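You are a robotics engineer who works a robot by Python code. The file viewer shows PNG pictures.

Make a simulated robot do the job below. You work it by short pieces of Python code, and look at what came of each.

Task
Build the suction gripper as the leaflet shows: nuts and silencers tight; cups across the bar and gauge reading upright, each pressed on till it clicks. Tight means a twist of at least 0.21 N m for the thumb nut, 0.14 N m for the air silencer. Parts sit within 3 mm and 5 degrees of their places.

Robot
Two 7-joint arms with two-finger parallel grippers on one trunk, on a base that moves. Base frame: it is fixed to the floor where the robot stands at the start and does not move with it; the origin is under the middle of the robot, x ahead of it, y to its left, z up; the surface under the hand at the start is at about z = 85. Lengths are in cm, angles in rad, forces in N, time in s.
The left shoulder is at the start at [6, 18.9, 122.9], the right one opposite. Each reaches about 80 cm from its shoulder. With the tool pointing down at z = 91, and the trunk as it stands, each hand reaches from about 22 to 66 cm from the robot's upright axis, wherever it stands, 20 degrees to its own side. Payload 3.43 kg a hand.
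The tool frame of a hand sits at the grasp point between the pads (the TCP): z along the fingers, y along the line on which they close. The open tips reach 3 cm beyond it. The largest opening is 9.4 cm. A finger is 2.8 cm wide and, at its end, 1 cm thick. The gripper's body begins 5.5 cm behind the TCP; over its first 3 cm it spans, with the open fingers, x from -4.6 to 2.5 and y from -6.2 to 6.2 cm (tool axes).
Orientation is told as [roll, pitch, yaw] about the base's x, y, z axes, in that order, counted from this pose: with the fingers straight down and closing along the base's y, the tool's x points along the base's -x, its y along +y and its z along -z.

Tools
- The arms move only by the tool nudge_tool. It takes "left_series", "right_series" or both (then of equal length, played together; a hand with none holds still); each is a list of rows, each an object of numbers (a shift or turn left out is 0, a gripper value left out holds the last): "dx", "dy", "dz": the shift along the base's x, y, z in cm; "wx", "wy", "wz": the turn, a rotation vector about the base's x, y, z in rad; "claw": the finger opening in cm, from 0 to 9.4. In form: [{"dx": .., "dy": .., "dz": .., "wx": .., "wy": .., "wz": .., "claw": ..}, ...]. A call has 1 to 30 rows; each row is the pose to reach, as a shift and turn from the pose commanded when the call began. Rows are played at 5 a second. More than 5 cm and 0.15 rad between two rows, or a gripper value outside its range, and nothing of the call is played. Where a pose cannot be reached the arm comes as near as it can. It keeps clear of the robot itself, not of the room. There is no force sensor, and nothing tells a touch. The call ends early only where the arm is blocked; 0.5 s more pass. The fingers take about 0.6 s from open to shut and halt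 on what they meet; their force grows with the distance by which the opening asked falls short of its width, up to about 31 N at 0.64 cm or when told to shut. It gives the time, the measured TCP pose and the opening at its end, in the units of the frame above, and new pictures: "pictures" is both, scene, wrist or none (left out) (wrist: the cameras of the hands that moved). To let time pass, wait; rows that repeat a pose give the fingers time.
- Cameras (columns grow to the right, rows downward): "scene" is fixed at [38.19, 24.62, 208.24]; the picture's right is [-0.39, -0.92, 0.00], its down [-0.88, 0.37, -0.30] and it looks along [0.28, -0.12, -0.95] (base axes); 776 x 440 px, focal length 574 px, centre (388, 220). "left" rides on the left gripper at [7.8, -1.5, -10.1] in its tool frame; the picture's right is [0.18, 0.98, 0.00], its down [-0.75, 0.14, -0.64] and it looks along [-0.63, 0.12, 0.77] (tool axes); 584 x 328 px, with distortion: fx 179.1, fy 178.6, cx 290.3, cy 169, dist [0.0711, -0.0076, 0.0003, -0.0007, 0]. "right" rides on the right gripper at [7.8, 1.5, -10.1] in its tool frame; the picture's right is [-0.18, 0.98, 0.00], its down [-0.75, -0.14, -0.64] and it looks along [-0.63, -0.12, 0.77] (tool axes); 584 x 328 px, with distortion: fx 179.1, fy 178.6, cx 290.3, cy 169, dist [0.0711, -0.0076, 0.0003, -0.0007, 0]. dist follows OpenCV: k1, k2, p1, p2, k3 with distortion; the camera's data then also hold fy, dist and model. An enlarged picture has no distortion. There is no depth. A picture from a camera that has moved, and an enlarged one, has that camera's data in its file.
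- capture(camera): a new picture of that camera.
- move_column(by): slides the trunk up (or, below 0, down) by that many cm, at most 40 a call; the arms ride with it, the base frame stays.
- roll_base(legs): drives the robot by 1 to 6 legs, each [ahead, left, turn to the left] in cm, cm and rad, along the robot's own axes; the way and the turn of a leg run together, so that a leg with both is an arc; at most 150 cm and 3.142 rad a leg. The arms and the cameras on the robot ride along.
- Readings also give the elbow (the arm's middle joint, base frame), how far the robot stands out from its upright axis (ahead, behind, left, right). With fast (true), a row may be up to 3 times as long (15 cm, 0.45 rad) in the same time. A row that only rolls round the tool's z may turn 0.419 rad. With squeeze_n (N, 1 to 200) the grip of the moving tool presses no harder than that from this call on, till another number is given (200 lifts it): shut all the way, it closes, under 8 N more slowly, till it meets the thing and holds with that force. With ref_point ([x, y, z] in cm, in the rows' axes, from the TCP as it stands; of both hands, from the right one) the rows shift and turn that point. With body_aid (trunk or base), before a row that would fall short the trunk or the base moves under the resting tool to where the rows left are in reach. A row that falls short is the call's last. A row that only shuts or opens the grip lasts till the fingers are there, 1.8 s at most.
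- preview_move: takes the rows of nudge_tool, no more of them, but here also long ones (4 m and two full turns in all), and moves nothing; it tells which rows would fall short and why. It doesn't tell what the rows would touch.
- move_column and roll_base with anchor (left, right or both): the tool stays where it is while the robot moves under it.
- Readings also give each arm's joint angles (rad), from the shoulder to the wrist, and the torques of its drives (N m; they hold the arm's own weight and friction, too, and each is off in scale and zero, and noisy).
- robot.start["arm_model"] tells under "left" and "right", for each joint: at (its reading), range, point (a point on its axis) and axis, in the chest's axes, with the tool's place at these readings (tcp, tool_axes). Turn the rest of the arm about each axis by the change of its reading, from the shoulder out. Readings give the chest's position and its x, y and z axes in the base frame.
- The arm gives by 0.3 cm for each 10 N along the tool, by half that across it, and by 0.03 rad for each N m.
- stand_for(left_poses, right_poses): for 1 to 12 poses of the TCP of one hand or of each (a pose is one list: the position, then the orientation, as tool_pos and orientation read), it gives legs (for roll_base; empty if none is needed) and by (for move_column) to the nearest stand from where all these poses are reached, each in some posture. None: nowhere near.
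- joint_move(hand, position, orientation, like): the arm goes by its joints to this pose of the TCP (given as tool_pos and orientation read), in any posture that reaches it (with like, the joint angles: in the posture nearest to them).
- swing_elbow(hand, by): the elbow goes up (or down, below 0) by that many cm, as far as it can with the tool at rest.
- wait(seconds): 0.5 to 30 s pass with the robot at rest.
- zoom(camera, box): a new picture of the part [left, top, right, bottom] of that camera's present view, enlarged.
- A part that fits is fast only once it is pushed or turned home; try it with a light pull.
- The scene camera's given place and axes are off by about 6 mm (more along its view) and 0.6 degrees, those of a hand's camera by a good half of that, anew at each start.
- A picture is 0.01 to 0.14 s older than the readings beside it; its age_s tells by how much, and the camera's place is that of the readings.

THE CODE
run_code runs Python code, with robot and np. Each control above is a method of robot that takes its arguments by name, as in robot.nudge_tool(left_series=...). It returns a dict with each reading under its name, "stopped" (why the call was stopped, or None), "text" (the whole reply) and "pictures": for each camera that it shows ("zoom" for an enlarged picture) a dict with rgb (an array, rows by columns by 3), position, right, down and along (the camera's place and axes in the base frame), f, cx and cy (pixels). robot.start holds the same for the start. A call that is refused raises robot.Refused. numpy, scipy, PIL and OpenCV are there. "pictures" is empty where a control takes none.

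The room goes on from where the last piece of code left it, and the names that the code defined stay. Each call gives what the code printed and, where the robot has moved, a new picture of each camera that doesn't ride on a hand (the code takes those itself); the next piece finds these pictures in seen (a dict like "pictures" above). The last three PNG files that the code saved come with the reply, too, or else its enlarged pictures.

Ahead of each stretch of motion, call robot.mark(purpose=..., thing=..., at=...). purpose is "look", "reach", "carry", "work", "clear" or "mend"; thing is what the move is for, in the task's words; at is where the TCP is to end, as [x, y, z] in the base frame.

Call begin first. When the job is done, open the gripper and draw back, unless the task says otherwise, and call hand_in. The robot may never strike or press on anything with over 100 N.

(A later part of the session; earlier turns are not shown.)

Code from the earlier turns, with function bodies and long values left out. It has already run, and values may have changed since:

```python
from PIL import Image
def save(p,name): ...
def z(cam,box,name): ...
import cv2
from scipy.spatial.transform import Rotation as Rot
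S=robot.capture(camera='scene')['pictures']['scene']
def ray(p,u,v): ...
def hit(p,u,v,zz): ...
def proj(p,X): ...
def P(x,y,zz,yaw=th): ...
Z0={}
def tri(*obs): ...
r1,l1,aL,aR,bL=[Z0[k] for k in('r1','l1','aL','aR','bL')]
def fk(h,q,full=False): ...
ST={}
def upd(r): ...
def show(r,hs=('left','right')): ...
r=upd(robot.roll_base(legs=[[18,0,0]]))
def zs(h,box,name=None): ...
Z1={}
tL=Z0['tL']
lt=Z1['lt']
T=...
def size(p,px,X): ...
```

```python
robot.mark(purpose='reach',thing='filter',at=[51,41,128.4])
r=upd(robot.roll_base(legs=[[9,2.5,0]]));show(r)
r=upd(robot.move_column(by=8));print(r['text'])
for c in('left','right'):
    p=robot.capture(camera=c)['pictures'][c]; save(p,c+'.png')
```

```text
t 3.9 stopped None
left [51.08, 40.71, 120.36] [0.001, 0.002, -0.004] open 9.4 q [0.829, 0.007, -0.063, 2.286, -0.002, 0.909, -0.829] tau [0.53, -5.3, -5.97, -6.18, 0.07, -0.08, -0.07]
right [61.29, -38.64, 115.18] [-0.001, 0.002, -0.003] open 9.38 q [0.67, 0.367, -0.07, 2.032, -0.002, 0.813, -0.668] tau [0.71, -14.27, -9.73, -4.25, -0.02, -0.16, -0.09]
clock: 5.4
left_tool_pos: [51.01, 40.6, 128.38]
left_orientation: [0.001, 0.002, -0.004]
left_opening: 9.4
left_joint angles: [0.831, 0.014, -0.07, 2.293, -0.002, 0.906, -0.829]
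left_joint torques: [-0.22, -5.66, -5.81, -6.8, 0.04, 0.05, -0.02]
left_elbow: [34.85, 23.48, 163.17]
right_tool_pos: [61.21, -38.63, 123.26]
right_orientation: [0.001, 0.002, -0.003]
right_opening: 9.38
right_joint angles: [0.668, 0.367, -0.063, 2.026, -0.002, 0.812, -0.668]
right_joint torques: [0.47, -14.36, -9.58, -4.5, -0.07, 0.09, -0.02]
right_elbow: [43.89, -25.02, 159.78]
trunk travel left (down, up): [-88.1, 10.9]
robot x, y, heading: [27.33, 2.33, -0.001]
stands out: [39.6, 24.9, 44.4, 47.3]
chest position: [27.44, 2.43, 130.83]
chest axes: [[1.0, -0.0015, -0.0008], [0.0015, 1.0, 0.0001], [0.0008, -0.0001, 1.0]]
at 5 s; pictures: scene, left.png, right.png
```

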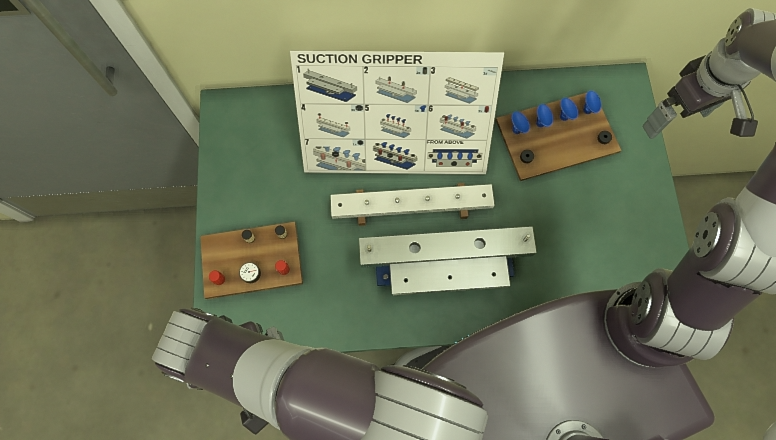

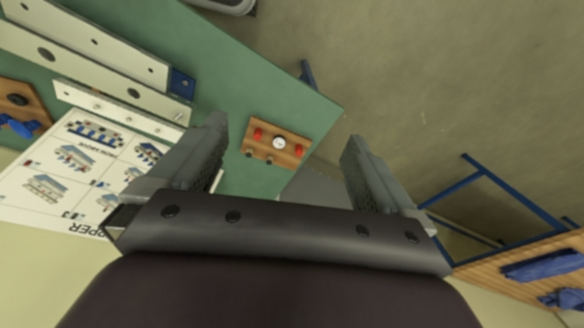

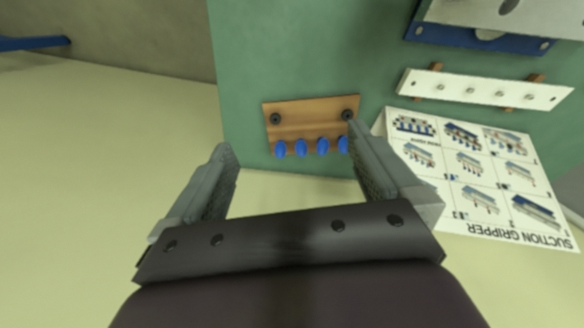

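```python
from scipy import ndimage as ndi, optimize as opt
R0=np.diag([-1.,1,-1])
def Rof(o): return Rot.from_euler('xyz',o).as_matrix()@R0
def camM(p):
    M=np.array([p['right'],p['down'],p['along']],float).T
    U,_,Vt=np.linalg.svd(M);return U@Vt
def projN(p,X):
    c=(np.atleast_2d(X)-p['position'])@camM(p)
    return np.c_[p['cx']+p['f']*c[:,0]/c[:,2]-.5,p['cy']+p['f']*c[:,1]/c[:,2]-.5]
def backN(p,uv,zz):
    uv=np.atleast_2d(uv)
    d=np.c_[(uv[:,0]+.5-p['cx'])/p['f'],(uv[:,1]+.5-p['cy'])/p['f'],np.ones(len(uv))]@camM(p).T
    return p['position']+d*((zz-p['position'][2])/d[:,2])[:,None]
def gradimg(p,s=1.2):
    im=np.sqrt(np.asarray(p['rgb'],float)+4)*16
    gx=np.stack([ndi.gaussian_filter(im[...,k],s,order=(0,1)) for k in range(3)],-1)
    gy=np.stack([ndi.gaussian_filter(im[...,k],s,order=(1,0)) for k in range(3)],-1)
    return gx,gy
def samp(G,uv):
    return np.stack([ndi.map_coordinates(G[...,k],[uv[:,1],uv[:,0]],order=1,mode='constant') for k in range(3)],-1)
def fitc(p,X0,r0,win=0.6,rw=0.06,arc=None,N=90,fixr=False,sat=6):
    gx,gy=gradimg(p);X0=np.array(X0,float)
    a=np.linspace(0,2*np.pi,N,endpoint=False) if arc is None else np.linspace(arc[0],arc[1],N)
    E=np.c_[np.cos(a),np.sin(a),0*a]
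    def pts(c,r):
        uv=projN(p,c+r*E);t=projN(p,c+r*E+0.01*np.c_[-E[:,1],E[:,0],0*a])-uv
        n=np.c_[t[:,1],-t[:,0]];n/=np.linalg.norm(n,axis=1)[:,None]
        return uv,n
    def g(uv,n): return np.linalg.norm(samp(gx,uv)*n[:,:1]+samp(gy,uv)*n[:,1:],axis=1)
    px=np.linalg.norm(p['position']-X0)/p['f']
    st=max(px*1.3,win/22);best=(-1,None,None)
    ds=np.arange(-win,win+1e-6,st);D=np.array([[i,j,0] for i in ds for j in ds])
    for r in ([r0] if fixr else r0*(1+np.linspace(-rw,rw,5))):
        _,n=pts(X0,r)
        uv=projN(p,(X0+D[:,None,:]+r*E[None]).reshape(-1,3))
        sc=np.tanh(g(uv,np.tile(n,(len(D),1)))/sat).reshape(len(D),-1).mean(1)
        i=sc.argmax()
        if sc[i]>best[0]: best=(sc[i],X0+D[i],r)
    sc,c,r=best
    for w in (max(3,st/px),2.5,2):
        uv,n=pts(c,r);s=np.arange(-w,w+.01,.25)
        prof=np.stack([g(uv+k*n,n) for k in s],1);i=prof.argmax(1);m=prof.max(1)
        ok=(i>0)&(i<len(s)-1)&(m>1.0)
        e=uv+s[i][:,None]*n;Q=backN(p,e[ok],c[2])[:,:2];wt=np.sqrt(np.tanh(m[ok]/sat))
        f=lambda x:wt*(np.linalg.norm(Q-x[:2],axis=1)-(r0 if fixr else x[2]))/px
        x=opt.least_squares(f,[c[0],c[1],r],loss='cauchy',f_scale=.5).x
        c=np.array([x[0],x[1],c[2]]);r=r0 if fixr else x[2]
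    res=np.abs(f(x));
    return dict(c=c,r=r,score=sc,inl=float((res<.8).sum()/N),e=e[ok],curve=projN(p,c+r*E))
def draw(p,fs):
    im=np.ascontiguousarray(np.asarray(p['rgb']).astype(np.uint8)).copy()
    for f in fs:
        for u in f['curve'][::2]: cv2.circle(im,(int(round(u[0])),int(round(u[1]))),0,(255,0,255),1)
        u=projN(p,f['c'])[0];cv2.drawMarker(im,(int(round(u[0])),int(round(u[1]))),(0,255,0),0,7,1)
    return im
def crop(im,p,f,sz=250):
    u=f['curve'];c=(u.max(0)+u.min(0))/2;h=max((u.max(0)-u.min(0)).max()*.8,20)
    M=np.array([[sz/2/h,0,sz/2-c[0]*sz/2/h],[0,sz/2/h,sz/2-c[1]*sz/2/h]])
    return cv2.warpAffine(im,M,(sz,sz),flags=cv2.INTER_LINEAR)
def sheet(ims,name,n=4):
    if not ims: return
    while len(ims)%n and len(ims)>n: ims=ims+[ims[0]*0]
    Image.fromarray(np.vstack([np.hstack(ims[i:i+n]) for i in range(0,len(ims),n)])).save(name)
FULL={}
def boxfor(h,X,rad,minw=None):
    p=FULL[h];W,H=(776,440) if h=='scene' else (584,328)
    a=np.linspace(0,6.28,12);uv=np.array([proj(p,np.array(X)+rad*np.array([np.cos(t),np.sin(t),0])) for t in a])
    c=(uv.max(0)+uv.min(0))/2;e=uv.max(0)-uv.min(0)
    w=max(minw or W/6+1,e[0],e[1]*W/H);hh=w*H/W
    if not(0<c[0]<W and 0<c[1]<H): return None
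    l=np.clip(c[0]-w/2,0,W-w);t=np.clip(c[1]-hh/2,0,H-hh)
    return [l,t,l+w,t+hh]
LM={'pL':[63.8,7.95,94.75,1.19],'pR':[59.45,-4.8,94.75,1.19],'h1':[58.5,12.2,93.5,.49],'h2':[55.5,3.5,93.5,.49],'h3':[52.65,-4.9,93.5,.49],
'f1':[81.1,39.3,90.4,1.1],'f2':[79.3,32.4,90.4,1.1],'s1':[74.9,48.2,91.1,1.0],'s2':[71.6,34.8,91.1,1.0],'g':[73.3,41.5,90,1.9],
'bL':[80.4,18.4,88.7,.49],'bR':[70.1,-11.8,88.7,.49],'n1':[75,-25.2,87.9,.42],'n2':[72.4,-43.5,87.9,.42],'stL':[66.5,16.9,97.8,.33],'stR':[56.35,-13.5,97.8,.33]}
LM={k:np.array(v,float) for k,v in LM.items()}
OBS=[];VIEWS=[]
CAL={h:np.zeros(6) for h in('left','right','scene')}
def corr(p,h):
    q=dict(p);M=camM(p);c=CAL[h]
    q['raw']=(np.array(p['position'],float),M)
    q['position']=np.array(p['position'],float)+M@c[:3];M2=M@Rot.from_rotvec(c[3:]).as_matrix()
    q['right'],q['down'],q['along']=M2.T
    return q
def newview(h):
    p=robot.capture(camera=h)['pictures'][h];FULL[h]=corr(p,h);save(p,h+'.png')
    if h=='scene':
        for i,v in enumerate(VIEWS):
            if v['h']=='scene': return i
    r=ST['r'];v=dict(h=h,o=np.array(p['position'],float),M=camM(p))
    if h!='scene': v['tp']=np.array(r[h+'_tool_pos']);v['R']=Rof(r[h+'_orientation']);v['q']=r[h+'_joint angles'];v['chest']=r.get('chest position')
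    if VIEWS and any(w['h']==h and np.allclose(w['o'],v['o']) for w in VIEWS):
        return [i for i,w in enumerate(VIEWS) if w['h']==h and np.allclose(w['o'],v['o'])][-1]
    VIEWS.append(v);return len(VIEWS)-1
def zc(h,X,rad,name=None):
    b=boxfor(h,X,rad)
    return None if b is None else corr(zs(h,b,name),h)
def look(h,names,win=0.6,name='sheet.png',**kw):
    vi=newview(h);ims=[];out={}
    for n in names:
        X=LM[n][:3];r0=LM[n][3];p=zc(h,X,r0*1.15+win)
        if p is None: print(n,'out of view');continue
        try: f=fitc(p,X,r0,win=win,**kw)
        except Exception as e: print(n,'fail',e);continue
        c=(f['c']-p['position'])@camM(p)
        OBS[:]=[o for o in OBS if not(o['v']==vi and o['n']==n)]
        OBS.append(dict(v=vi,n=n,xy=c[:2]/c[2],ar=f['r']/c[2],f=p['f'],inl=f['inl']))
        im=crop(draw(p,[f]),p,f);cv2.putText(im,n,(4,18),0,.6,(255,255,0),1);ims.append(im);out[n]=f;f['p']=p
        print(vi,n,f['c'],'d',f['c'][:2]-X[:2],'r %.3f inl %.2f'%(f['r'],f['inl']))
    sheet(ims,name);return out
def drop(vi,*ns): OBS[:]=[o for o in OBS if not(o['v']==vi and o['n'] in ns)]
o=look('scene',list(LM))
```

```text
0 pL [63.539  8.102 94.75 ] d [-0.261  0.152] r 1.189 inl 0.99
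0 pR [59.257 -4.534 94.75 ] d [-0.193  0.266] r 1.198 inl 0.99
0 h1 [58.254 12.299 93.5  ] d [-0.246  0.099] r 0.469 inl 1.00
0 h2 [55.375  3.801 93.5  ] d [-0.125  0.301] r 0.469 inl 1.00
0 h3 [52.492 -4.696 93.5  ] d [-0.158  0.204] r 0.474 inl 1.00
0 f1 [80.981 39.407 90.4  ] d [-0.119  0.107] r 1.110 inl 0.88
0 f2 [79.141 32.557 90.4  ] d [-0.159  0.157] r 1.107 inl 0.91
0 s1 [74.904 48.396 91.1  ] d [0.004 0.196] r 1.085 inl 0.78
0 s2 [71.656 34.907 91.1  ] d [0.056 0.107] r 1.092 inl 0.76
0 g [73.203 41.606 90.   ] d [-0.097  0.106] r 1.894 inl 1.00
0 bL [80.155 18.507 88.7  ] d [-0.245  0.107] r 0.480 inl 1.00
0 bR [ 69.931 -11.669  88.7  ] d [-0.169  0.131] r 0.483 inl 1.00
0 n1 [ 75.043 -25.25   87.9  ] d [ 0.043 -0.05 ] r 0.431 inl 1.00
0 n2 [ 72.406 -43.976  87.9  ] d [ 0.006 -0.476] r 0.425 inl 1.00
0 stL [65.99  16.909 97.8  ] d [-0.51   0.009] r 0.299 inl 0.64
0 stR [ 56.322 -13.382  97.8  ] d [-0.028  0.118] r 0.291 inl 1.00
at 5 s; pictures: scene.png, sheet.png
```

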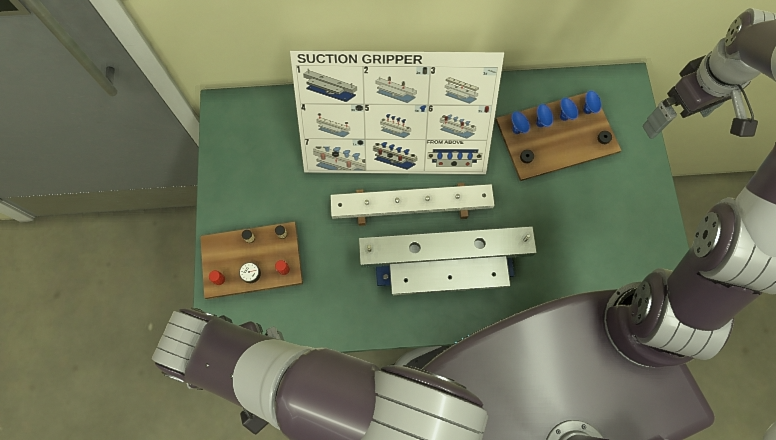

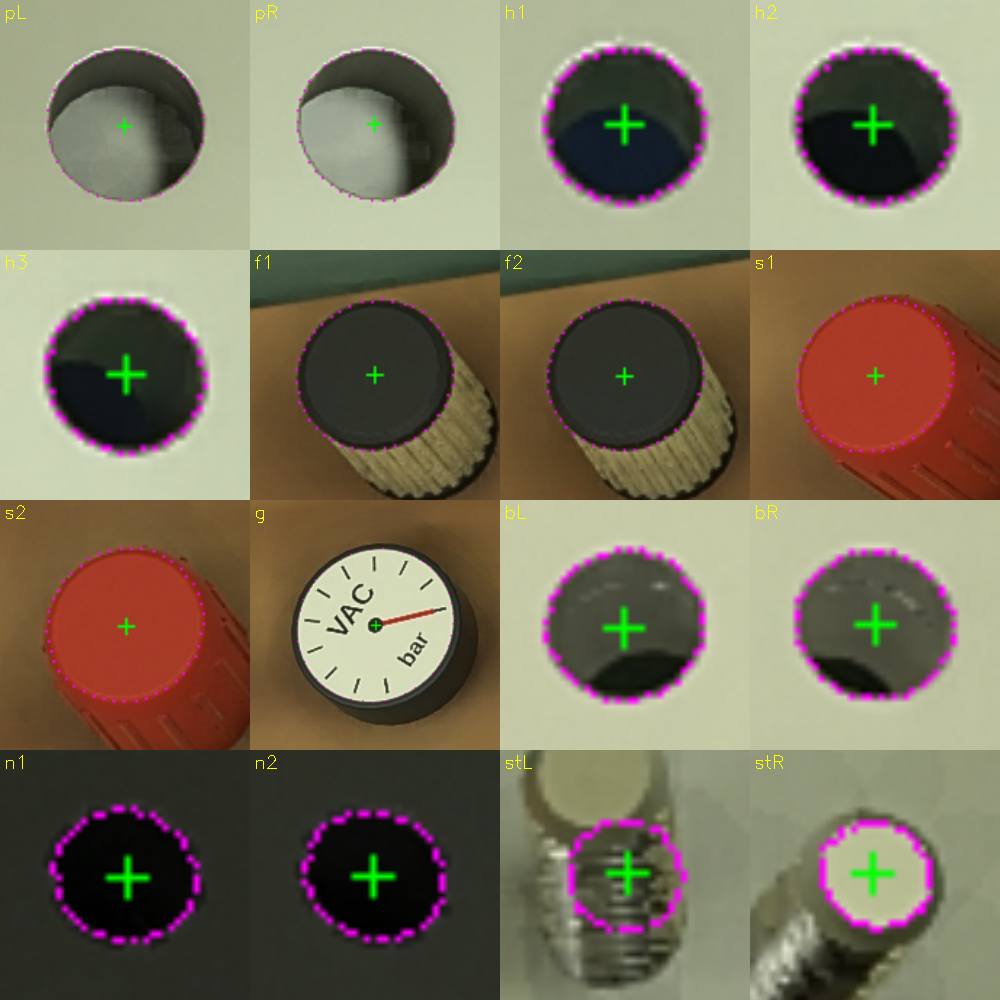

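```python
LM['stL']=np.array([66.55,17.05,97.8,.295]);LM['stR'][3]=.295;LM['n2'][1]=-43.9
o=look('scene',['stL'],win=.3,name='a1.png')
o=look('left',['pL','pR','h1','h2','h3','f1','f2','s1','s2','g','bR'],win=.9,name='a2.png')
o=look('right',['pR','bL','bR','n1','n2'],win=.9,name='a3.png')
```

```text
0 stL [66.583 16.852 97.8  ] d [ 0.033 -0.198] r 0.298 inl 0.73
1 pL [63.707  6.954 94.75 ] d [-0.093 -0.996] r 1.180 inl 1.00
1 pR [59.311 -5.907 94.75 ] d [-0.139 -1.107] r 1.188 inl 1.00
1 h1 [58.349 11.231 93.5  ] d [-0.151 -0.969] r 0.459 inl 1.00
1 h2 [55.388  2.589 93.5  ] d [-0.112 -0.911] r 0.463 inl 1.00
1 h3 [52.502 -5.96  93.5  ] d [-0.148 -1.06 ] r 0.430 inl 0.32
1 f1 [81.143 38.759 90.4  ] d [ 0.043 -0.541] r 1.131 inl 0.80
1 f2 [79.28 31.9  90.4 ] d [-0.02 -0.5 ] r 1.129 inl 0.84
1 s1 [75.104 47.797 91.1  ] d [ 0.204 -0.403] r 1.105 inl 0.89
1 s2 [71.789 34.256 91.1  ] d [ 0.189 -0.544] r 1.108 inl 0.91
1 g [73.299 41.005 90.   ] d [-0.001 -0.495] r 1.912 inl 1.00
1 bR [ 70.068 -13.072  88.7  ] d [-0.032 -1.272] r 0.470 inl 1.00
2 pR [59.676 -5.306 94.75 ] d [ 0.226 -0.506] r 1.180 inl 0.74
2 bL [80.639 17.677 88.7  ] d [ 0.239 -0.723] r 0.460 inl 1.00
2 bR [ 70.453 -12.507  88.7  ] d [ 0.353 -0.707] r 0.471 inl 1.00
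2 n1 [ 75.629 -26.273  87.9  ] d [ 0.629 -1.073] r 0.418 inl 1.00
2 n2 [ 71.484 -44.246  87.9  ] d [-0.916 -0.346] r 0.330 inl 0.47
at 5 s; pictures: a2.png, right.png, a3.png
```

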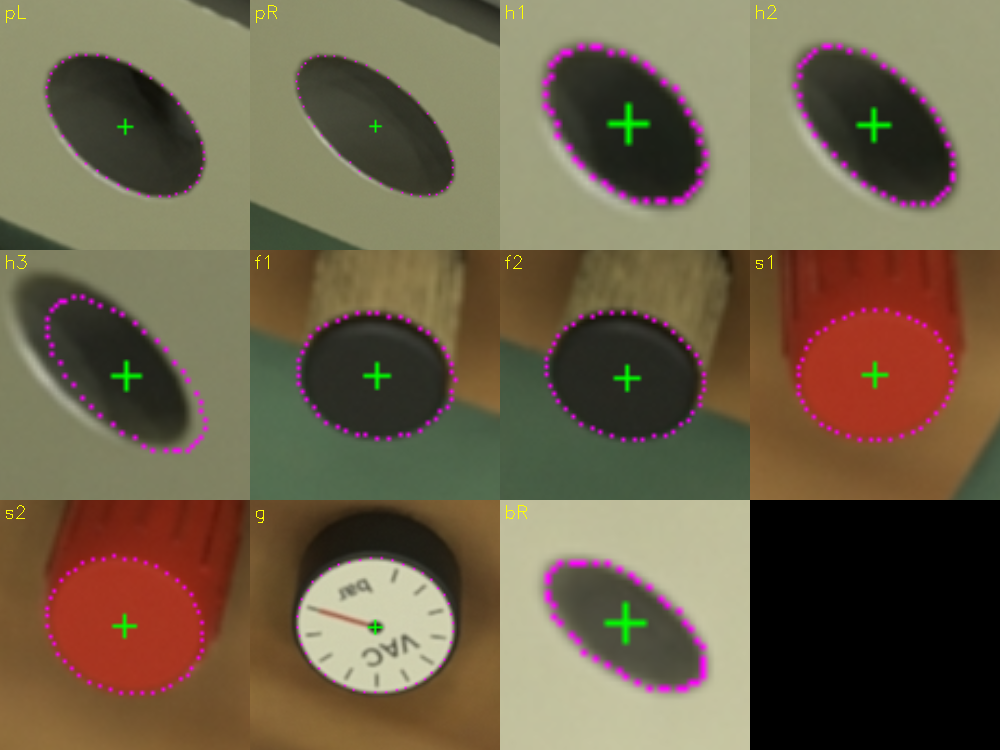

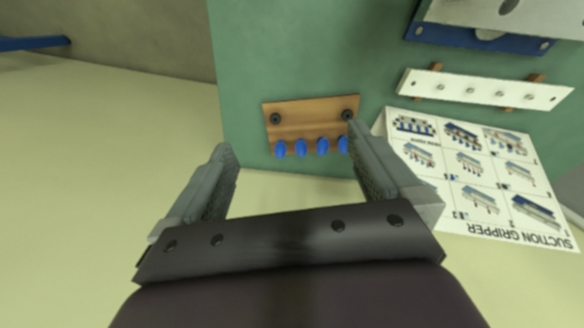

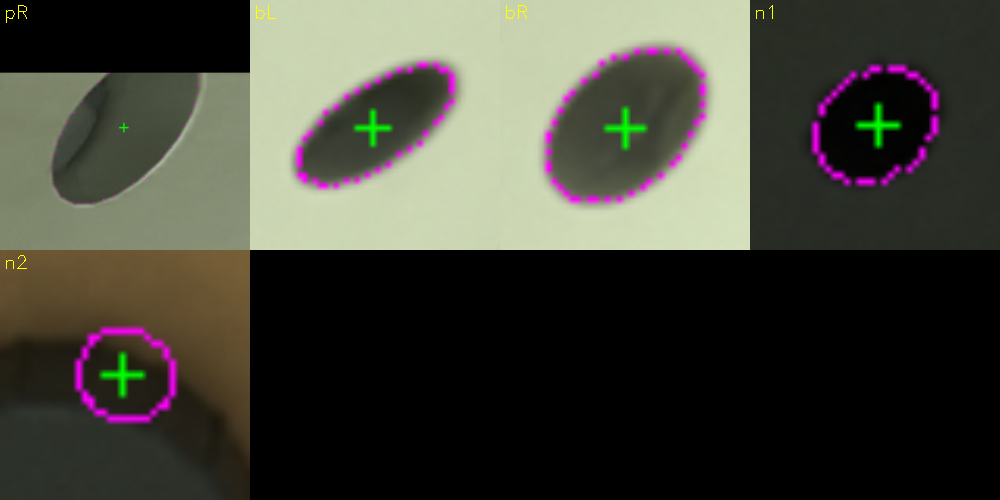

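```python
drop(1,'h3');drop(2,'n2')
GROUPS=[('pL','pR'),('h1','h2','h3'),('f1','f2'),('s1','s2'),('bL','bR'),('n1','n2'),('stL','stR')]
EXTRA=[]   # functions (L,C)->residual list
SIG=dict(vp=0.06,vr=0.0012)
DV={}
def vpose(v,c,d):
    o=v['o']+v['M']@c[:3];M=v['M']@Rot.from_rotvec(c[3:]).as_matrix()
    if v['h']!='scene':
        D=Rot.from_rotvec(d[3:]).as_matrix();o=v['tp']+d[:3]+D@(o-v['tp']);M=D@M
    return o,M
def BA(verbose=True,watch=()):
    names=sorted({o['n'] for o in OBS});vs=sorted({o['v'] for o in OBS});cams=['left','right','scene']
    x0=np.concatenate([CAL[c] for c in cams]+[DV.get(v,np.zeros(6)) for v in vs]+[LM[n][:3] for n in names])
    k=18+6*len(vs);L0=np.array([LM[n][:3] for n in names])
    vi=np.array([vs.index(o['v']) for o in OBS]);ni=np.array([names.index(o['n']) for o in OBS]);XY=np.array([o['xy'] for o in OBS])
    so=np.array([o.get('s',0.03 if o['n'][0] in 'fs' and o['n'][:2] not in('st','sp') else 0.012) for o in OBS]);fo=np.array([o['f'] for o in OBS])
    def res(x,parts=False):
        C={c:x[6*i:6*i+6] for i,c in enumerate(cams)};D=x[18:k].reshape(-1,6);L=x[k:].reshape(-1,3)
        P_=[vpose(VIEWS[v],C[VIEWS[v]['h']],D[i]) for i,v in enumerate(vs)]
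        O=np.array([p[0] for p in P_])[vi];M=np.array([p[1] for p in P_])[vi]
        c=np.einsum('ni,nij->nj',L[ni]-O,M);e=(c[:,:2]/c[:,2:]-XY)
        sg=np.hypot(so/c[:,2],0.4/fo)*np.sqrt(1+(XY**2).sum(1))
        en=e/sg[:,None]
        if parts: return e*c[:,2:],en
        n2=np.linalg.norm(en,axis=1,keepdims=True);en=en/np.sqrt(np.sqrt(1+(n2/3)**2))
        out=[en.ravel()]
        for h in cams: out.append(C[h]/(np.array([.6,.6,1,.01,.01,.01]) if h=='scene' else np.array([.25]*3+[.005]*3)))
        out.append((D/np.array([SIG['vp']]*3+[SIG['vr']]*3)).ravel());out.append(((L-L0)/3).ravel())
        Ld=dict(zip(names,L))
        for g in GROUPS:
            g=[n for n in g if n in Ld]
            out.append(np.array([(Ld[n][2]-Ld[g[0]][2])/0.01 for n in g[1:]]))
        for f in EXTRA: out.append(np.atleast_1d(f(Ld,C)))
        return np.concatenate(out)
    s=opt.least_squares(res,x0,x_scale='jac',max_nfev=30);x=s.x
    cov=np.linalg.inv(s.jac.T@s.jac);sd=np.sqrt(np.diag(cov))
    for i,c in enumerate(cams):
        CAL[c]=x[6*i:6*i+6]
        if verbose: print(c,CAL[c][:3],CAL[c][3:]*1000,'sd',sd[6*i:6*i+3],sd[6*i+3:6*i+6]*1000)
    for i,v in enumerate(vs): DV[v]=x[18+6*i:24+6*i]
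    for i,n in enumerate(names):
        LM[n][:3]=x[k+3*i:k+3*i+3]
        if verbose is True or n in watch: print(n,LM[n][:3],'sd',sd[k+3*i:k+3*i+3])
    e,en=res(x,True)
    bad=[(o['v'],o['n'],np.round(a,2).tolist()) for o,a,b in zip(OBS,e,en) if np.linalg.norm(b)>3]
    print('cost %.1f obs %d'%(2*s.cost,len(OBS)),'bad',bad)
    if verbose:
        for v in vs[-4:]: print(' view',v,VIEWS[v]['h'],DV[v][:3],DV[v][3:]*1000)
BA()
```

```text
left [ 0.033 -0.039  0.209] [-1.982  3.135 -2.355] sd [0.227 0.205 0.2  ] [3.53  3.243 2.839]
right [ 0.033 -0.017 -0.181] [3.094 3.062 2.853] sd [0.234 0.218 0.204] [4.118 2.966 2.692]
scene [ 0.31  -0.209 -0.566] [ 2.534  0.802 -0.3  ] sd [0.404 0.41  0.392] [3.683 3.679 2.914]
bL [80.438 17.98  89.02 ] sd [0.301 0.232 0.346]
bR [ 70.189 -12.296  89.02 ] sd [0.263 0.208 0.346]
f1 [81.486 39.026 90.081] sd [0.329 0.291 0.374]
f2 [79.634 32.125 90.081] sd [0.315 0.266 0.374]
g [73.671 41.255 89.561] sd [0.311 0.292 0.394]
h1 [58.442 11.772 93.895] sd [0.231 0.2   0.286]
h2 [55.555  3.249 93.895] sd [0.226 0.196 0.286]
h3 [52.669 -5.269 93.895] sd [0.225 0.198 0.286]
n1 [ 75.38  -26.006  88.072] sd [0.292 0.236 0.401]
n2 [ 72.737 -44.839  88.072] sd [0.304 0.295 0.401]
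pL [63.751  7.559 95.111] sd [0.237 0.195 0.29 ]
pR [59.456 -5.123 95.111] sd [0.229 0.195 0.29 ]
s1 [75.318 48.061 90.883] sd [0.322 0.321 0.374]
s2 [72.045 34.479 90.883] sd [0.294 0.264 0.374]
stL [66.842 16.326 97.976] sd [0.568 0.257 2.015]
stR [ 56.542 -14.057  97.976] sd [0.4   0.725 2.014]
cost 5.5 obs 30 bad []
 view 0 scene [ 0. -0. -0.] [-0. -0. -0.]
 view 1 left [ 0.006  0.003 -0.011] [ 0.066 -0.113  0.214]
 view 2 right [-0.007  0.003  0.007] [ 0.261  0.125 -0.02 ]
at 5 s; pictures: none, as the robot has not moved
```

```python
CMD={}
def sync(h):
    r=ST['r'];CMD[h]=dict(p=np.array(r[h+'_tool_pos'],float),R=Rof(r[h+'_orientation']),yaw=r[h+'_orientation'][2],claw=CMD.get(h,{}).get('claw',9.4))
for h in('left','right'): sync(h)
def RY(yaw,tilt=None):
    R=Rot.from_rotvec([0,0,yaw]).as_matrix()@R0
    return R if tilt is None else R@Rot.from_rotvec(tilt).as_matrix()
def rows_for(h,wps,v=4.0,w=0.13,sm=0.25,n=None):
    # wps: (pos,yaw,claw) ; smooth path, eased ends
    c=CMD[h];pts=[np.r_[c['p'],c['yaw'],c['claw']]]
    for p,y,cl in wps: pts.append(np.r_[p,pts[-1][3] if y is None else y,pts[-1][4] if cl is None else cl])
    pts=np.array(pts);d=np.diff(pts,axis=0)
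    dur=np.maximum(np.maximum(np.linalg.norm(d[:,:3],axis=1)/v,np.abs(d[:,3])/w),1e-3);t=np.r_[0,np.cumsum(dur)]
    k=max(2,int(np.ceil(t[-1]+1.5))) if n is None else n
    ramp=min(0.5,1.5/k);s=np.arange(1,k+1)/k;vm=1/(1-ramp)
    u=np.where(s<ramp,vm*s*s/2/ramp,np.where(s>1-ramp,1-vm*(1-s)**2/2/ramp,vm*(s-ramp/2)))*t[-1]
    f=lambda uu:np.stack([np.interp(uu,t,pts[:,j]) for j in range(5)],-1)
    hw=np.minimum(np.minimum(u,t[-1]-u),sm*4)
    Q=np.mean([f(u+a*hw) for a in np.linspace(-1,1,9)],0);Q[-1]=pts[-1]
    e0=Rot.from_matrix(RY(c['yaw']).T@c['R']).as_rotvec();e1=c.get('tilt',np.zeros(3))
    rows=[]
    for q,uu in zip(Q,u/t[-1]):
        R=RY(q[3],e0+(e1-e0)*uu);wv=Rot.from_matrix(R@c['R'].T).as_rotvec();dp=q[:3]-c['p']
        rows.append(dict(dx=float(dp[0]),dy=float(dp[1]),dz=float(dp[2]),wx=float(wv[0]),wy=float(wv[1]),wz=float(wv[2]),claw=float(np.clip(q[4],0,9.4))))
    return rows,dict(c,p=Q[-1,:3].copy(),R=R,yaw=Q[-1,3],claw=Q[-1,4])
LOG=[]
def play(h,rows,new,quiet=False,**kw):
    r=upd(robot.nudge_tool(**{h+'_series':rows},**kw));CMD[h]=new
    e=np.array(r[h+'_tool_pos'])-new['p'];er=Rot.from_matrix(Rof(r[h+'_orientation'])@new['R'].T).as_rotvec()
    LOG.append((h,new['p'].copy(),new['yaw'],r))
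    if not quiet or r['stopped']: print('t %.1f'%r['clock'],h,r[h+'_tool_pos'],'yaw %.3f'%new['yaw'],'err',e,er*1000,'open',r[h+'_opening'],'q7',r[h+'_joint angles'][6],'tau',r[h+'_joint torques'],'STOP '+str(r['stopped']) if r['stopped'] else '')
    if r['stopped']: print(r['text'])
    return r
def move(h,wps,v=4.0,w=0.13,sm=.25,n=None,**kw):
    rows,new=rows_for(h,wps,v,w,sm,n);return play(h,rows,new,**kw)
def pv(h,wps,**kw):
    rows,new=rows_for(h,wps,**kw);print(len(rows),robot.preview_move(**{h+'_series':rows})['text'])
pv('left',[([73,38,110],0.4,7),([81.4,39,98],0.7,5.5),([81.4,39,92],0.7,5.5)])
robot.mark(purpose='reach',thing='filter',at=[81.4,39,92.2])
r=move('left',[([73,38,108],0.35,7)]);print(r['text'])
o=look('left',['pL','h1','h2','f1','f2','s1','s2','g','bL','stL'],win=.6)
```

```text
14 every row is in reach
t 8.8 left [72.91, 38.07, 108.06] yaw 0.350 err [-0.09  0.07  0.06] [ 0.512  4.443 -2.004] open 7.02 q7 -0.049 tau [0.07, -13.07, -9.05, -4.48, 0.1, 0.0, -0.06] 
clock: 8.8
left_tool_pos: [72.91, 38.07, 108.06]
left_orientation: [0.002, 0.004, 0.348]
left_opening: 7.02
left_joint angles: [0.401, 0.787, 0.084, 1.71, -0.002, 0.562, -0.049]
left_joint torques: [0.07, -13.07, -9.05, -4.48, 0.1, 0.0, -0.06]
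left_elbow: [56.96, 31.51, 149.78]
right_tool_pos: [61.25, -38.62, 123.31]
right_orientation: [-0.001, 0.002, -0.003]
right_opening: 9.38
right_joint angles: [0.67, 0.363, -0.063, 2.028, -0.002, 0.812, -0.67]
right_joint torques: [0.76, -14.09, -9.91, -4.32, -0.1, 0.02, -0.06]
right_elbow: [43.91, -25.09, 160.04]
left joints allow a turn about the tool's z of: [2.967, -2.967]
trunk travel left (down, up): [-88.1, 10.9]
robot x, y, heading: [27.33, 2.33, -0.001]
stands out: [51.0, 24.9, 41.0, 47.3]
chest position: [27.49, 2.46, 130.85]
chest axes: [[1.0, -0.0015, -0.0016], [0.0015, 1.0, 0.0001], [0.0016, -0.0001, 1.0]]
pL out of view
h1 out of view
h2 out of view
3 f1 [81.472 39.021 90.081] d [-0.014 -0.004] r 1.127 inl 0.66
3 f2 [79.613 32.15  90.081] d [-0.022  0.025] r 1.116 inl 0.79
3 s1 [75.331 48.071 90.883] d [0.013 0.01 ] r 1.087 inl 0.61
3 s2 [72.028 34.503 90.883] d [-0.017  0.024] r 1.050 inl 1.00
3 g [73.692 41.264 89.561] d [0.021 0.009] r 1.908 inl 1.00
3 bL [80.388 18.069 89.02 ] d [-0.05   0.089] r 0.478 inl 1.00
stL out of view
at 9 s; pictures: scene, left.png, sheet.png
```

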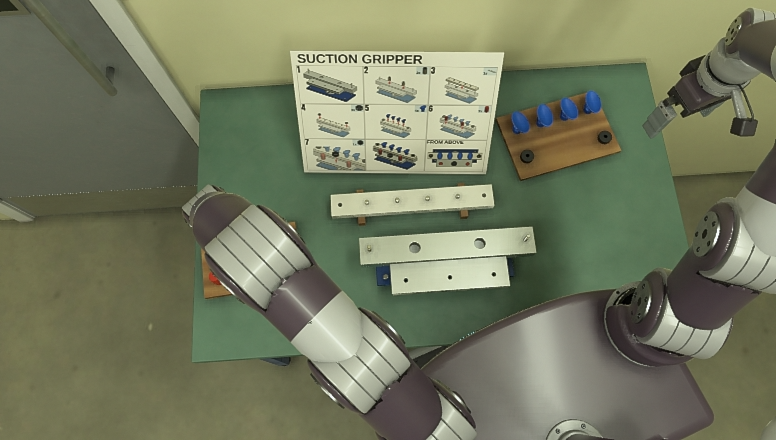

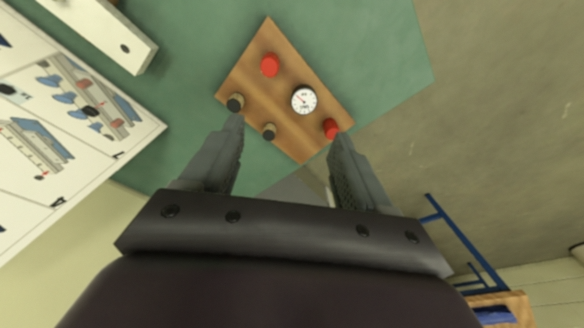

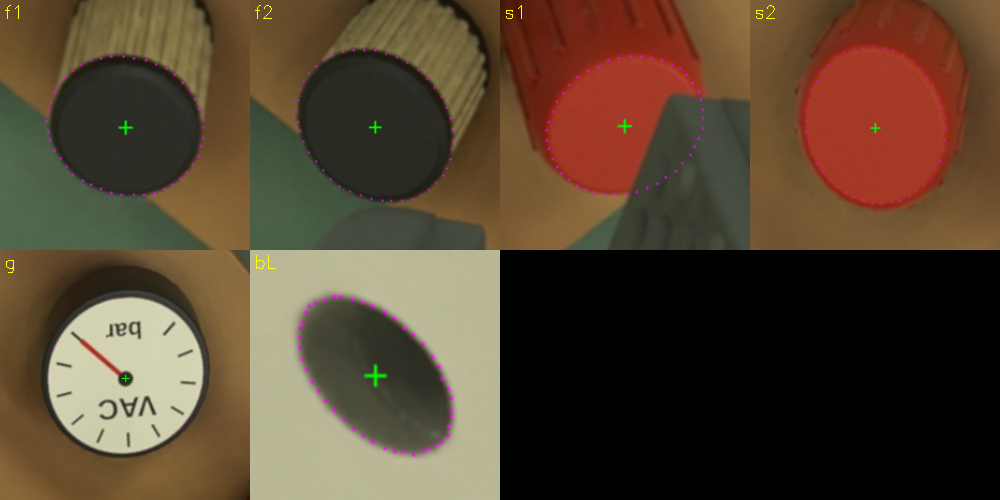

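```python
BA(verbose=False)
f=LM['f1'][:3]
r=move('left',[([f[0],f[1],98],0.85,5.6),([f[0],f[1],95.3],0.9,5.5)],v=3.5)
o=look('left',['f1','f2','s1','s2','g'],win=.4,name='a1.png')
BA()
p=zc('left',LM['f1'][:3]+[0,0,.5],3.8,'a2.png')
```

```text
cost 6.1 obs 36 bad []
t 10.9 left [81.35, 38.97, 95.3] yaw 0.900 err [-0.18 -0.1   0.  ] [-1.728  2.648 -0.002] open 5.53 q7 0.546 tau [0.33, -15.8, -10.0, -5.4, 0.05, -0.12, -0.06] 
4 f1 [81.877 39.013 89.981] d [ 0.347 -0.057] r 1.145 inl 0.53
4 f2 [80.025 32.062 89.981] d [ 0.355 -0.099] r 1.107 inl 0.99
4 s1 [75.658 48.132 90.833] d [0.32 0.01] r 1.075 inl 0.70
s2 out of view
4 g [74.001 41.275 89.453] d [ 0.29  -0.036] r 1.923 inl 1.00
left [0.201 0.108 0.308] [-3.101  2.904 -2.539] sd [0.136 0.161 0.164] [2.471 2.201 2.408]
right [ 0.089  0.044 -0.106] [2.361 2.698 3.407] sd [0.212 0.211 0.197] [3.622 2.602 2.372]
scene [ 0.202 -0.3   -0.759] [ 2.681 -0.127  0.411] sd [0.374 0.385 0.276] [3.168 3.007 2.249]
bL [80.692 18.148 88.894] sd [0.148 0.129 0.222]
bR [ 70.395 -12.204  88.894] sd [0.176 0.17  0.222]
f1 [81.76  39.251 89.977] sd [0.126 0.117 0.226]
f2 [79.897 32.327 89.977] sd [0.127 0.119 0.226]
g [73.913 41.49  89.48 ] sd [0.122 0.112 0.215]
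h1 [58.628 11.927 93.781] sd [0.139 0.139 0.21 ]
h2 [55.727  3.384 93.781] sd [0.15  0.153 0.21 ]
h3 [52.828 -5.155 93.781] sd [0.163 0.17  0.21 ]
n1 [ 75.596 -25.951  87.933] sd [0.205 0.196 0.26 ]
n2 [ 72.932 -44.822  87.933] sd [0.238 0.249 0.261]
pL [63.948  7.698 95.002] sd [0.143 0.14  0.203]
pR [59.633 -5.012 95.002] sd [0.159 0.161 0.203]
s1 [75.55  48.311 90.851] sd [0.121 0.112 0.216]
s2 [72.247 34.695 90.851] sd [0.122 0.117 0.216]
stL [67.024 16.494 97.984] sd [0.54  0.192 2.014]
stR [ 56.686 -13.931  97.984] sd [0.377 0.715 2.014]
cost 13.0 obs 40 bad []
 view 1 left [-0.019  0.023 -0.012] [ 0.721  0.236 -0.264]
 view 2 right [-0.001  0.005  0.006] [ 0.248  0.103 -0.068]
 view 3 left [ 0.078 -0.041  0.033] [-0.536 -0.671  0.374]
 view 4 left [-0.061  0.014 -0.03 ] [-0.035  0.064  0.077]
at 11 s; pictures: scene, left.png, a1.png, a2.png
```

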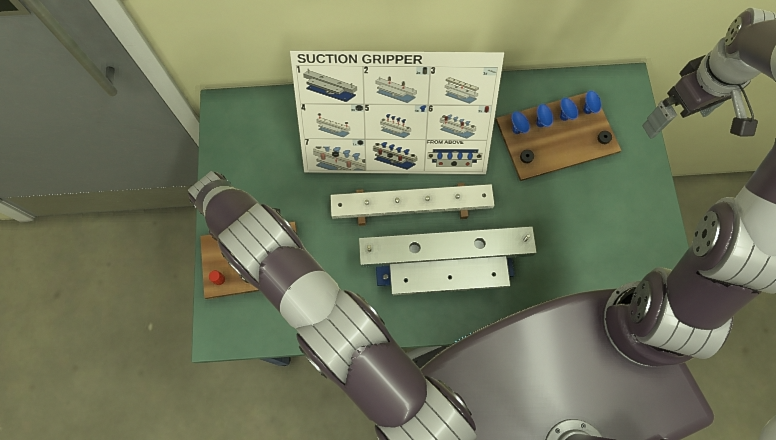

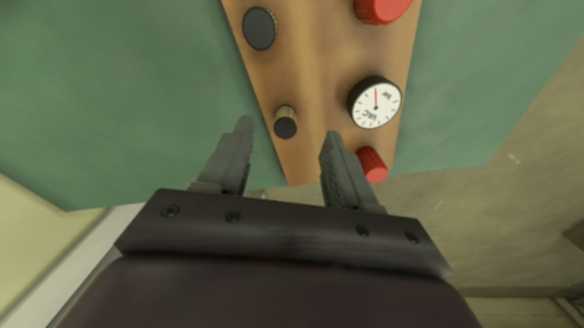

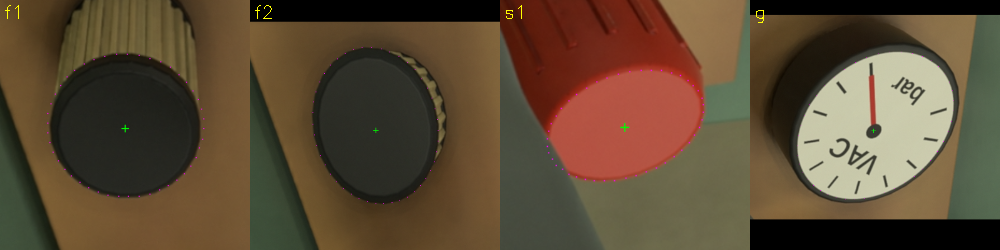

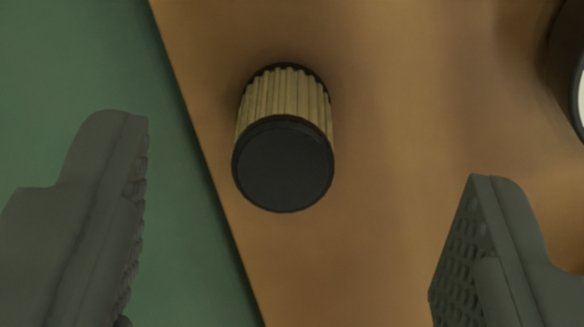

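```python
def toolX(h,X):
    r=ST['r'];return np.array(r[h+'_tool_pos'])+np.atleast_2d(X)@Rof(r[h+'_orientation']).T
def toTool(h,X):
    r=ST['r'];return (np.array(X)-np.array(r[h+'_tool_pos']))@Rof(r[h+'_orientation'])
def fingerov(h,name,sides=(-1,1),rad=2.2,zc_=2):
    newview(h);op=ST['r'][h+'_opening'];ims=[];ps=[]
    for s in sides:
        p=zc(h,toolX(h,[0,s*op/2,zc_])[0],rad);im=np.ascontiguousarray(np.clip(p['rgb']*1.8,0,255).astype(np.uint8))
        y=s*op/2
        for a,b in(([1.4,y,0],[1.4,y,3]),([-1.4,y,0],[-1.4,y,3]),([1.4,y,3],[-1.4,y,3]),([0,y,0],[0,y,3]),([1.4,y,3],[1.4,y+s,3])):
            for u in projN(p,toolX(h,np.linspace(a,b,16))): cv2.circle(im,(int(round(u[0])),int(round(u[1]))),0,(255,0,255),1)
        ims.append(cv2.resize(im,None,fx=2,fy=2,interpolation=cv2.INTER_CUBIC));ps.append(p)
    Image.fromarray(np.vstack(ims)).save(name);return ps
FP=fingerov('left','a1.png')
```

```text
at 11 s; pictures: left.png, a1.png
```

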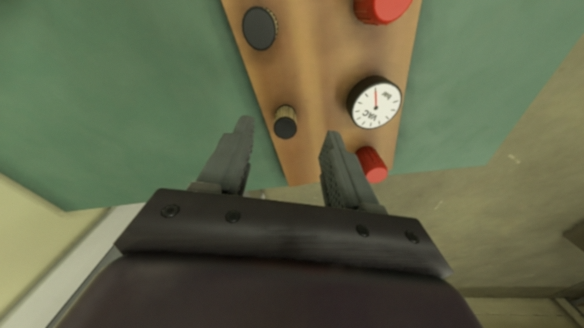

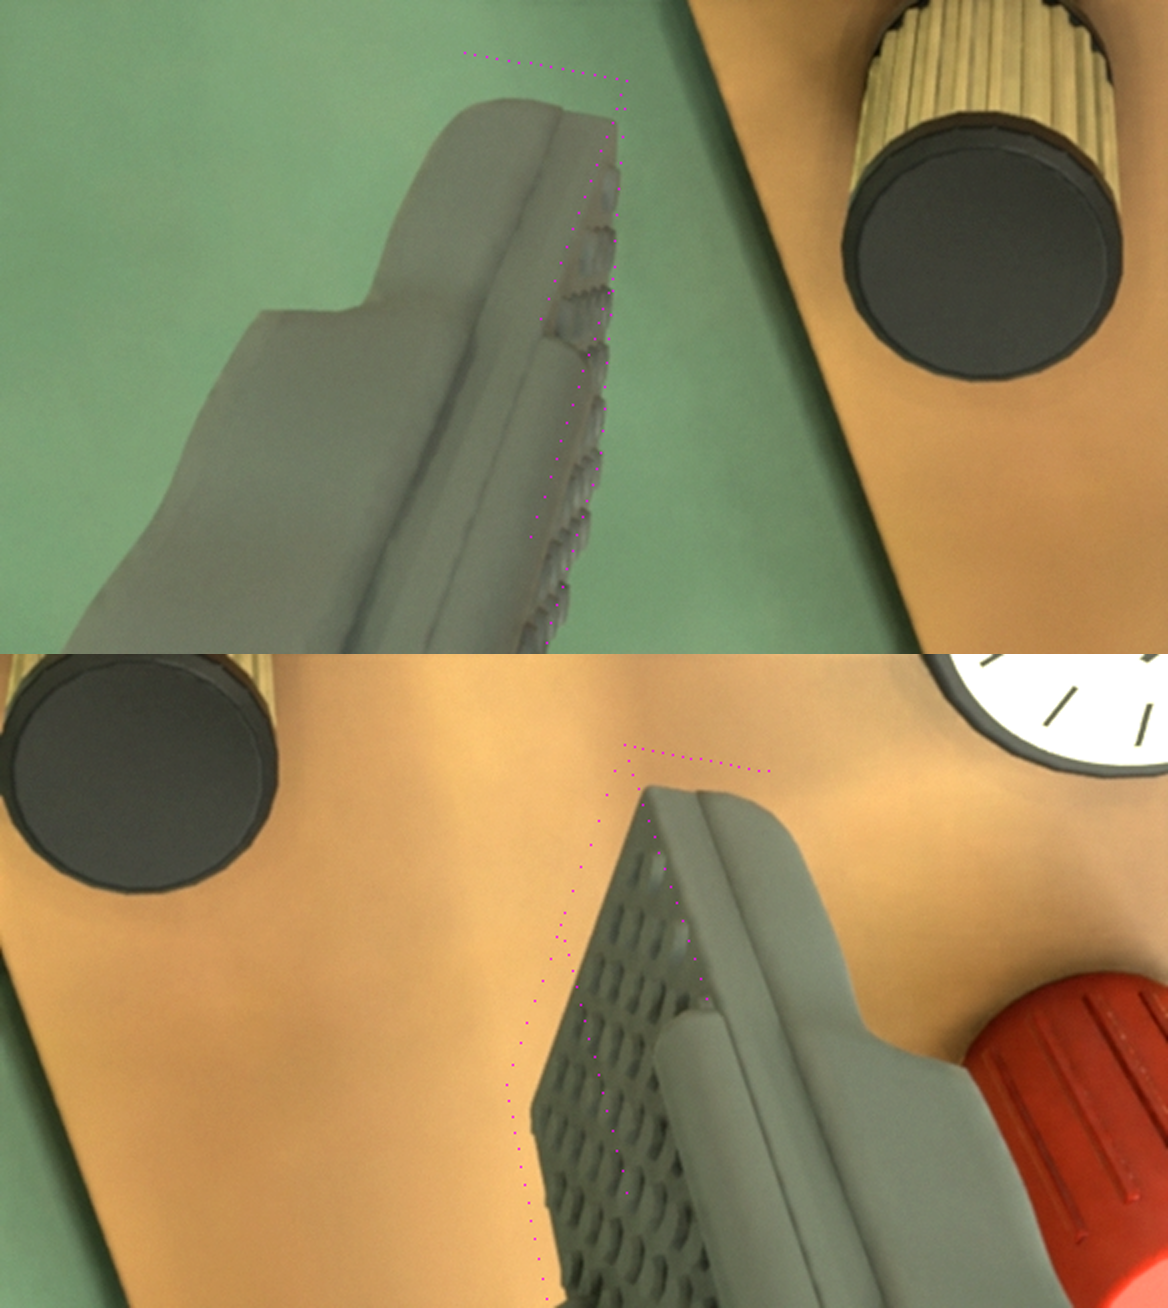

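```python
def tray(p,h,u,v):
    # ray in tool axes
    r=ST['r'];R=Rof(r[h+'_orientation'])
    d=camM(p)@np.array([(u+.5-p['cx'])/p['f'],(v+.5-p['cy'])/p['f'],1]);return toTool(h,p['position']),d@R
def tips(h,ps,a,b,far,fs=1):
    op=ST['r'][h+'_opening']
    o,d1=tray(ps[0],h,*a);_,d2=tray(ps[1],h,*b);_,d3=tray(ps[fs],h,*far)
    for e in (0,0.05,0.1):
        t=np.linalg.lstsq(np.c_[-d1,d2],np.array([0,op+2*e,0]),rcond=None)[0]
        A=o+t[0]*d1;B=o+t[1]*d2;N=(A,B)[fs]
        C=o+d3*(N[2]-o[2])/d3[2];C2=o+d3*(N[1]-o[1])/d3[1]
        print('e',e,'cam',o,'A',A,'B',B,'far',C,C2)
tips('left',FP,(615/2,120/2),(648/2,133/2),(531/2,458/2))
FING=[('left',FP,ST['r'])]
```

```text
e 0 cam [ 7.331 -1.243 -9.933] A [ 1.453 -2.732  2.315] B [1.462 2.798 2.319] far [-1.149  2.805  2.319] [-1.136  2.798  2.301]
e 0.05 cam [ 7.331 -1.243 -9.933] A [ 1.346 -2.759  2.536] B [1.356 2.871 2.541] far [-1.302  2.878  2.541] [-1.289  2.871  2.522]
e 0.1 cam [ 7.331 -1.243 -9.933] A [ 1.24  -2.785  2.758] B [1.25  2.945 2.762] far [-1.455  2.951  2.762] [-1.442  2.945  2.743]
at 11 s; pictures: none, as the robot has not moved
```

```python
def zscan(p,X,r,zs_,arc=None,N=60):
    gx,gy=gradimg(p);a=np.linspace(0,6.283,N) if arc is None else np.linspace(*arc,N);E=np.c_[np.cos(a),np.sin(a),0*a];out=[]
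    for zz in zs_:
        c=np.r_[X[:2],zz];uv=projN(p,c+r*E);t=projN(p,c+r*E+0.01*np.c_[-E[:,1],E[:,0],0*a])-uv;n=np.c_[t[:,1],-t[:,0]];n/=np.linalg.norm(n,axis=1)[:,None]
        out.append(np.tanh(np.linalg.norm(samp(gx,uv)*n[:,:1]+samp(gy,uv)*n[:,1:],axis=1)/8).mean())
    out=np.array(out);pk=[i for i in range(1,len(out)-1) if out[i]>out[i-1] and out[i]>=out[i+1]]
    return [(round(float(zs_[i]),2),round(float(out[i]),2)) for i in sorted(pk,key=lambda i:-out[i])[:4]]
def facing(p,X,half=1.0,away=False):
    a=np.arctan2(*(p['position']-X[:3])[1::-1])+(np.pi if away else 0);return (a-half,a+half)
newview('scene')
pS=corr(aL,'scene');print('pocket floor',zscan(pS,LM['pL'],1.19,np.arange(91.5,95.3,.02),facing(pS,LM['pL'],1,True)))
pS=corr(tL,'scene');print('filter foot',zscan(pS,LM['f1'],1.1,np.arange(86,90.3,.02),facing(pS,LM['f1'])),zscan(pS,LM['f2'],1.1,np.arange(86,90.3,.02),facing(pS,LM['f2'])))
def lastview(h): return max(i for i,v in enumerate(VIEWS) if v['h']==h)
OFF={}
def setoff(h):
    i=lastview(h);OFF[h]=VIEWS[i]['tp']+DV[i][:3]-CMD[h]['p'];print('off',OFF[h])
setoff('left')
f=LM['f1'][:3]-OFF['left']
r=move('left',[([f[0],f[1],93.6],None,4.5),([f[0],f[1],f[2]+1.7],None,3.6)],v=1.5)
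def grip(h,claw,n=1,**kw):
    new=dict(CMD[h],claw=claw);return play(h,[dict(claw=float(claw))]*n,new,**kw)
r=grip('left',0,squeeze_n=15)
newview('left');p=zc('left',toolX('left',[0,0,2.5])[0],2.5,'a2.png')
```

```text
pocket floor [(95.02, 1.0), (92.86, 0.95), (93.46, 0.55)]
filter foot [(89.86, 1.0), (87.38, 1.0), (86.9, 1.0), (90.18, 0.83)] [(89.86, 1.0), (87.4, 1.0), (86.92, 1.0), (90.22, 0.82)]
off [-0.241 -0.086 -0.03 ]
t 12.1 left [81.81, 39.41, 91.85] yaw 0.900 err [-0.191  0.073  0.143] [-3.918  3.106  1.   ] open 3.57 q7 0.538 tau [0.15, -16.47, -9.7, -4.9, 0.04, -0.09, 0.0] 
t 13.3 left [81.82, 39.45, 91.85] yaw 0.900 err [-0.181  0.113  0.143] [4.513 4.078 0.003] open 2.07 q7 0.55 tau [0.03, -16.11, -10.23, -5.45, 0.04, -0.05, 0.01]
at 13 s; pictures: scene, scene.png, left.png, a2.png
```

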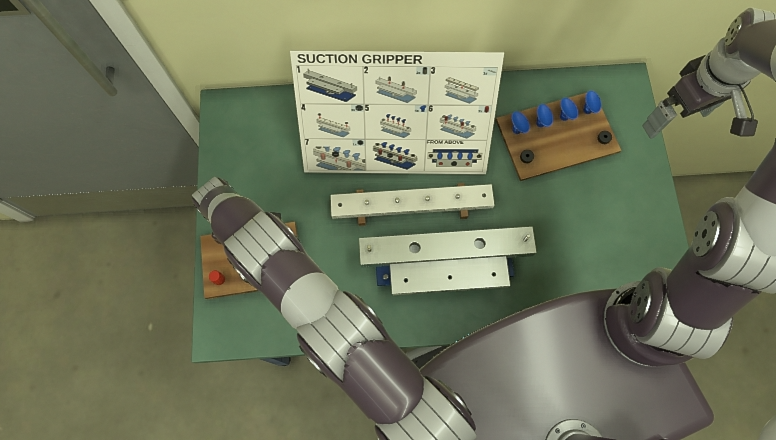

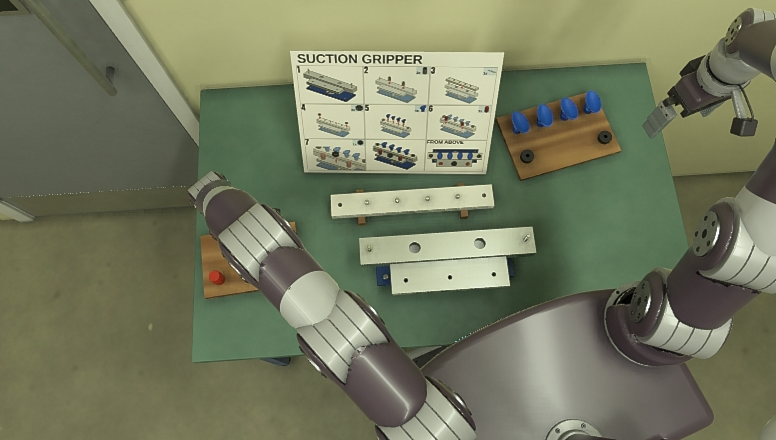

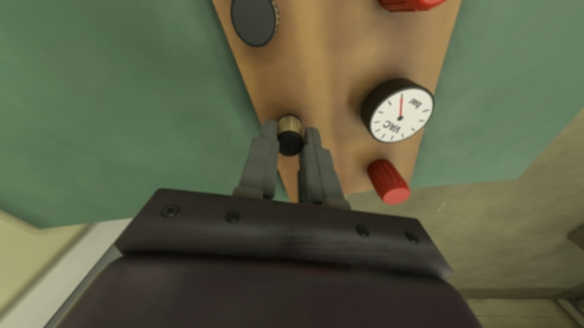

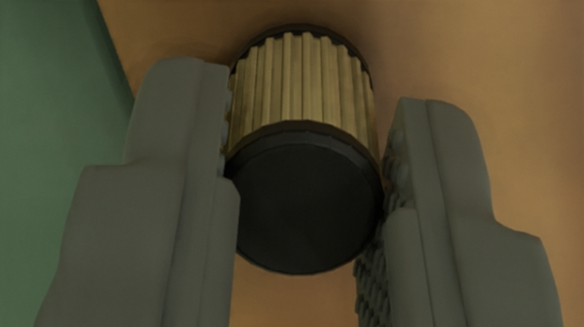

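```python
o=look('left',['f2','s1','g'],win=.3,name='a1.png')
BA(verbose=False)
p=zc('left',toolX('left',[0,0,2.5])[0],2.2)
X=toolX('left',[0,0,1.75])[0]
ft=fitc(p,X,1.0,win=.25,rw=.04);print('top',toTool('left',ft['c']),ft['r'],ft['inl'])
fb=fitc(p,X-[0,0,3.15],1.1,win=.2,fixr=True,arc=facing(p,X,1.1));print('foot',toTool('left',fb['c']),fb['inl'])
Image.fromarray(cv2.resize(draw(dict(p,rgb=np.clip(p['rgb']*2.,0,255)),[ft,fb]),None,fx=2,fy=2)).save('a2.png')
PH=p
```

```text
5 f2 [79.925 32.325 89.977] d [ 0.027 -0.002] r 1.111 inl 0.70
5 s1 [75.553 48.4   90.851] d [0.003 0.089] r 1.076 inl 0.69
5 g [73.905 41.534 89.48 ] d [-0.008  0.044] r 1.920 inl 1.00
cost 13.4 obs 43 bad []
top [-0.032  0.133  1.751] 0.9984047623718579 0.4111111111111111
foot [-0.078  0.103  4.901] 0.45555555555555555
at 13 s; pictures: left.png, a1.png, a2.png
```

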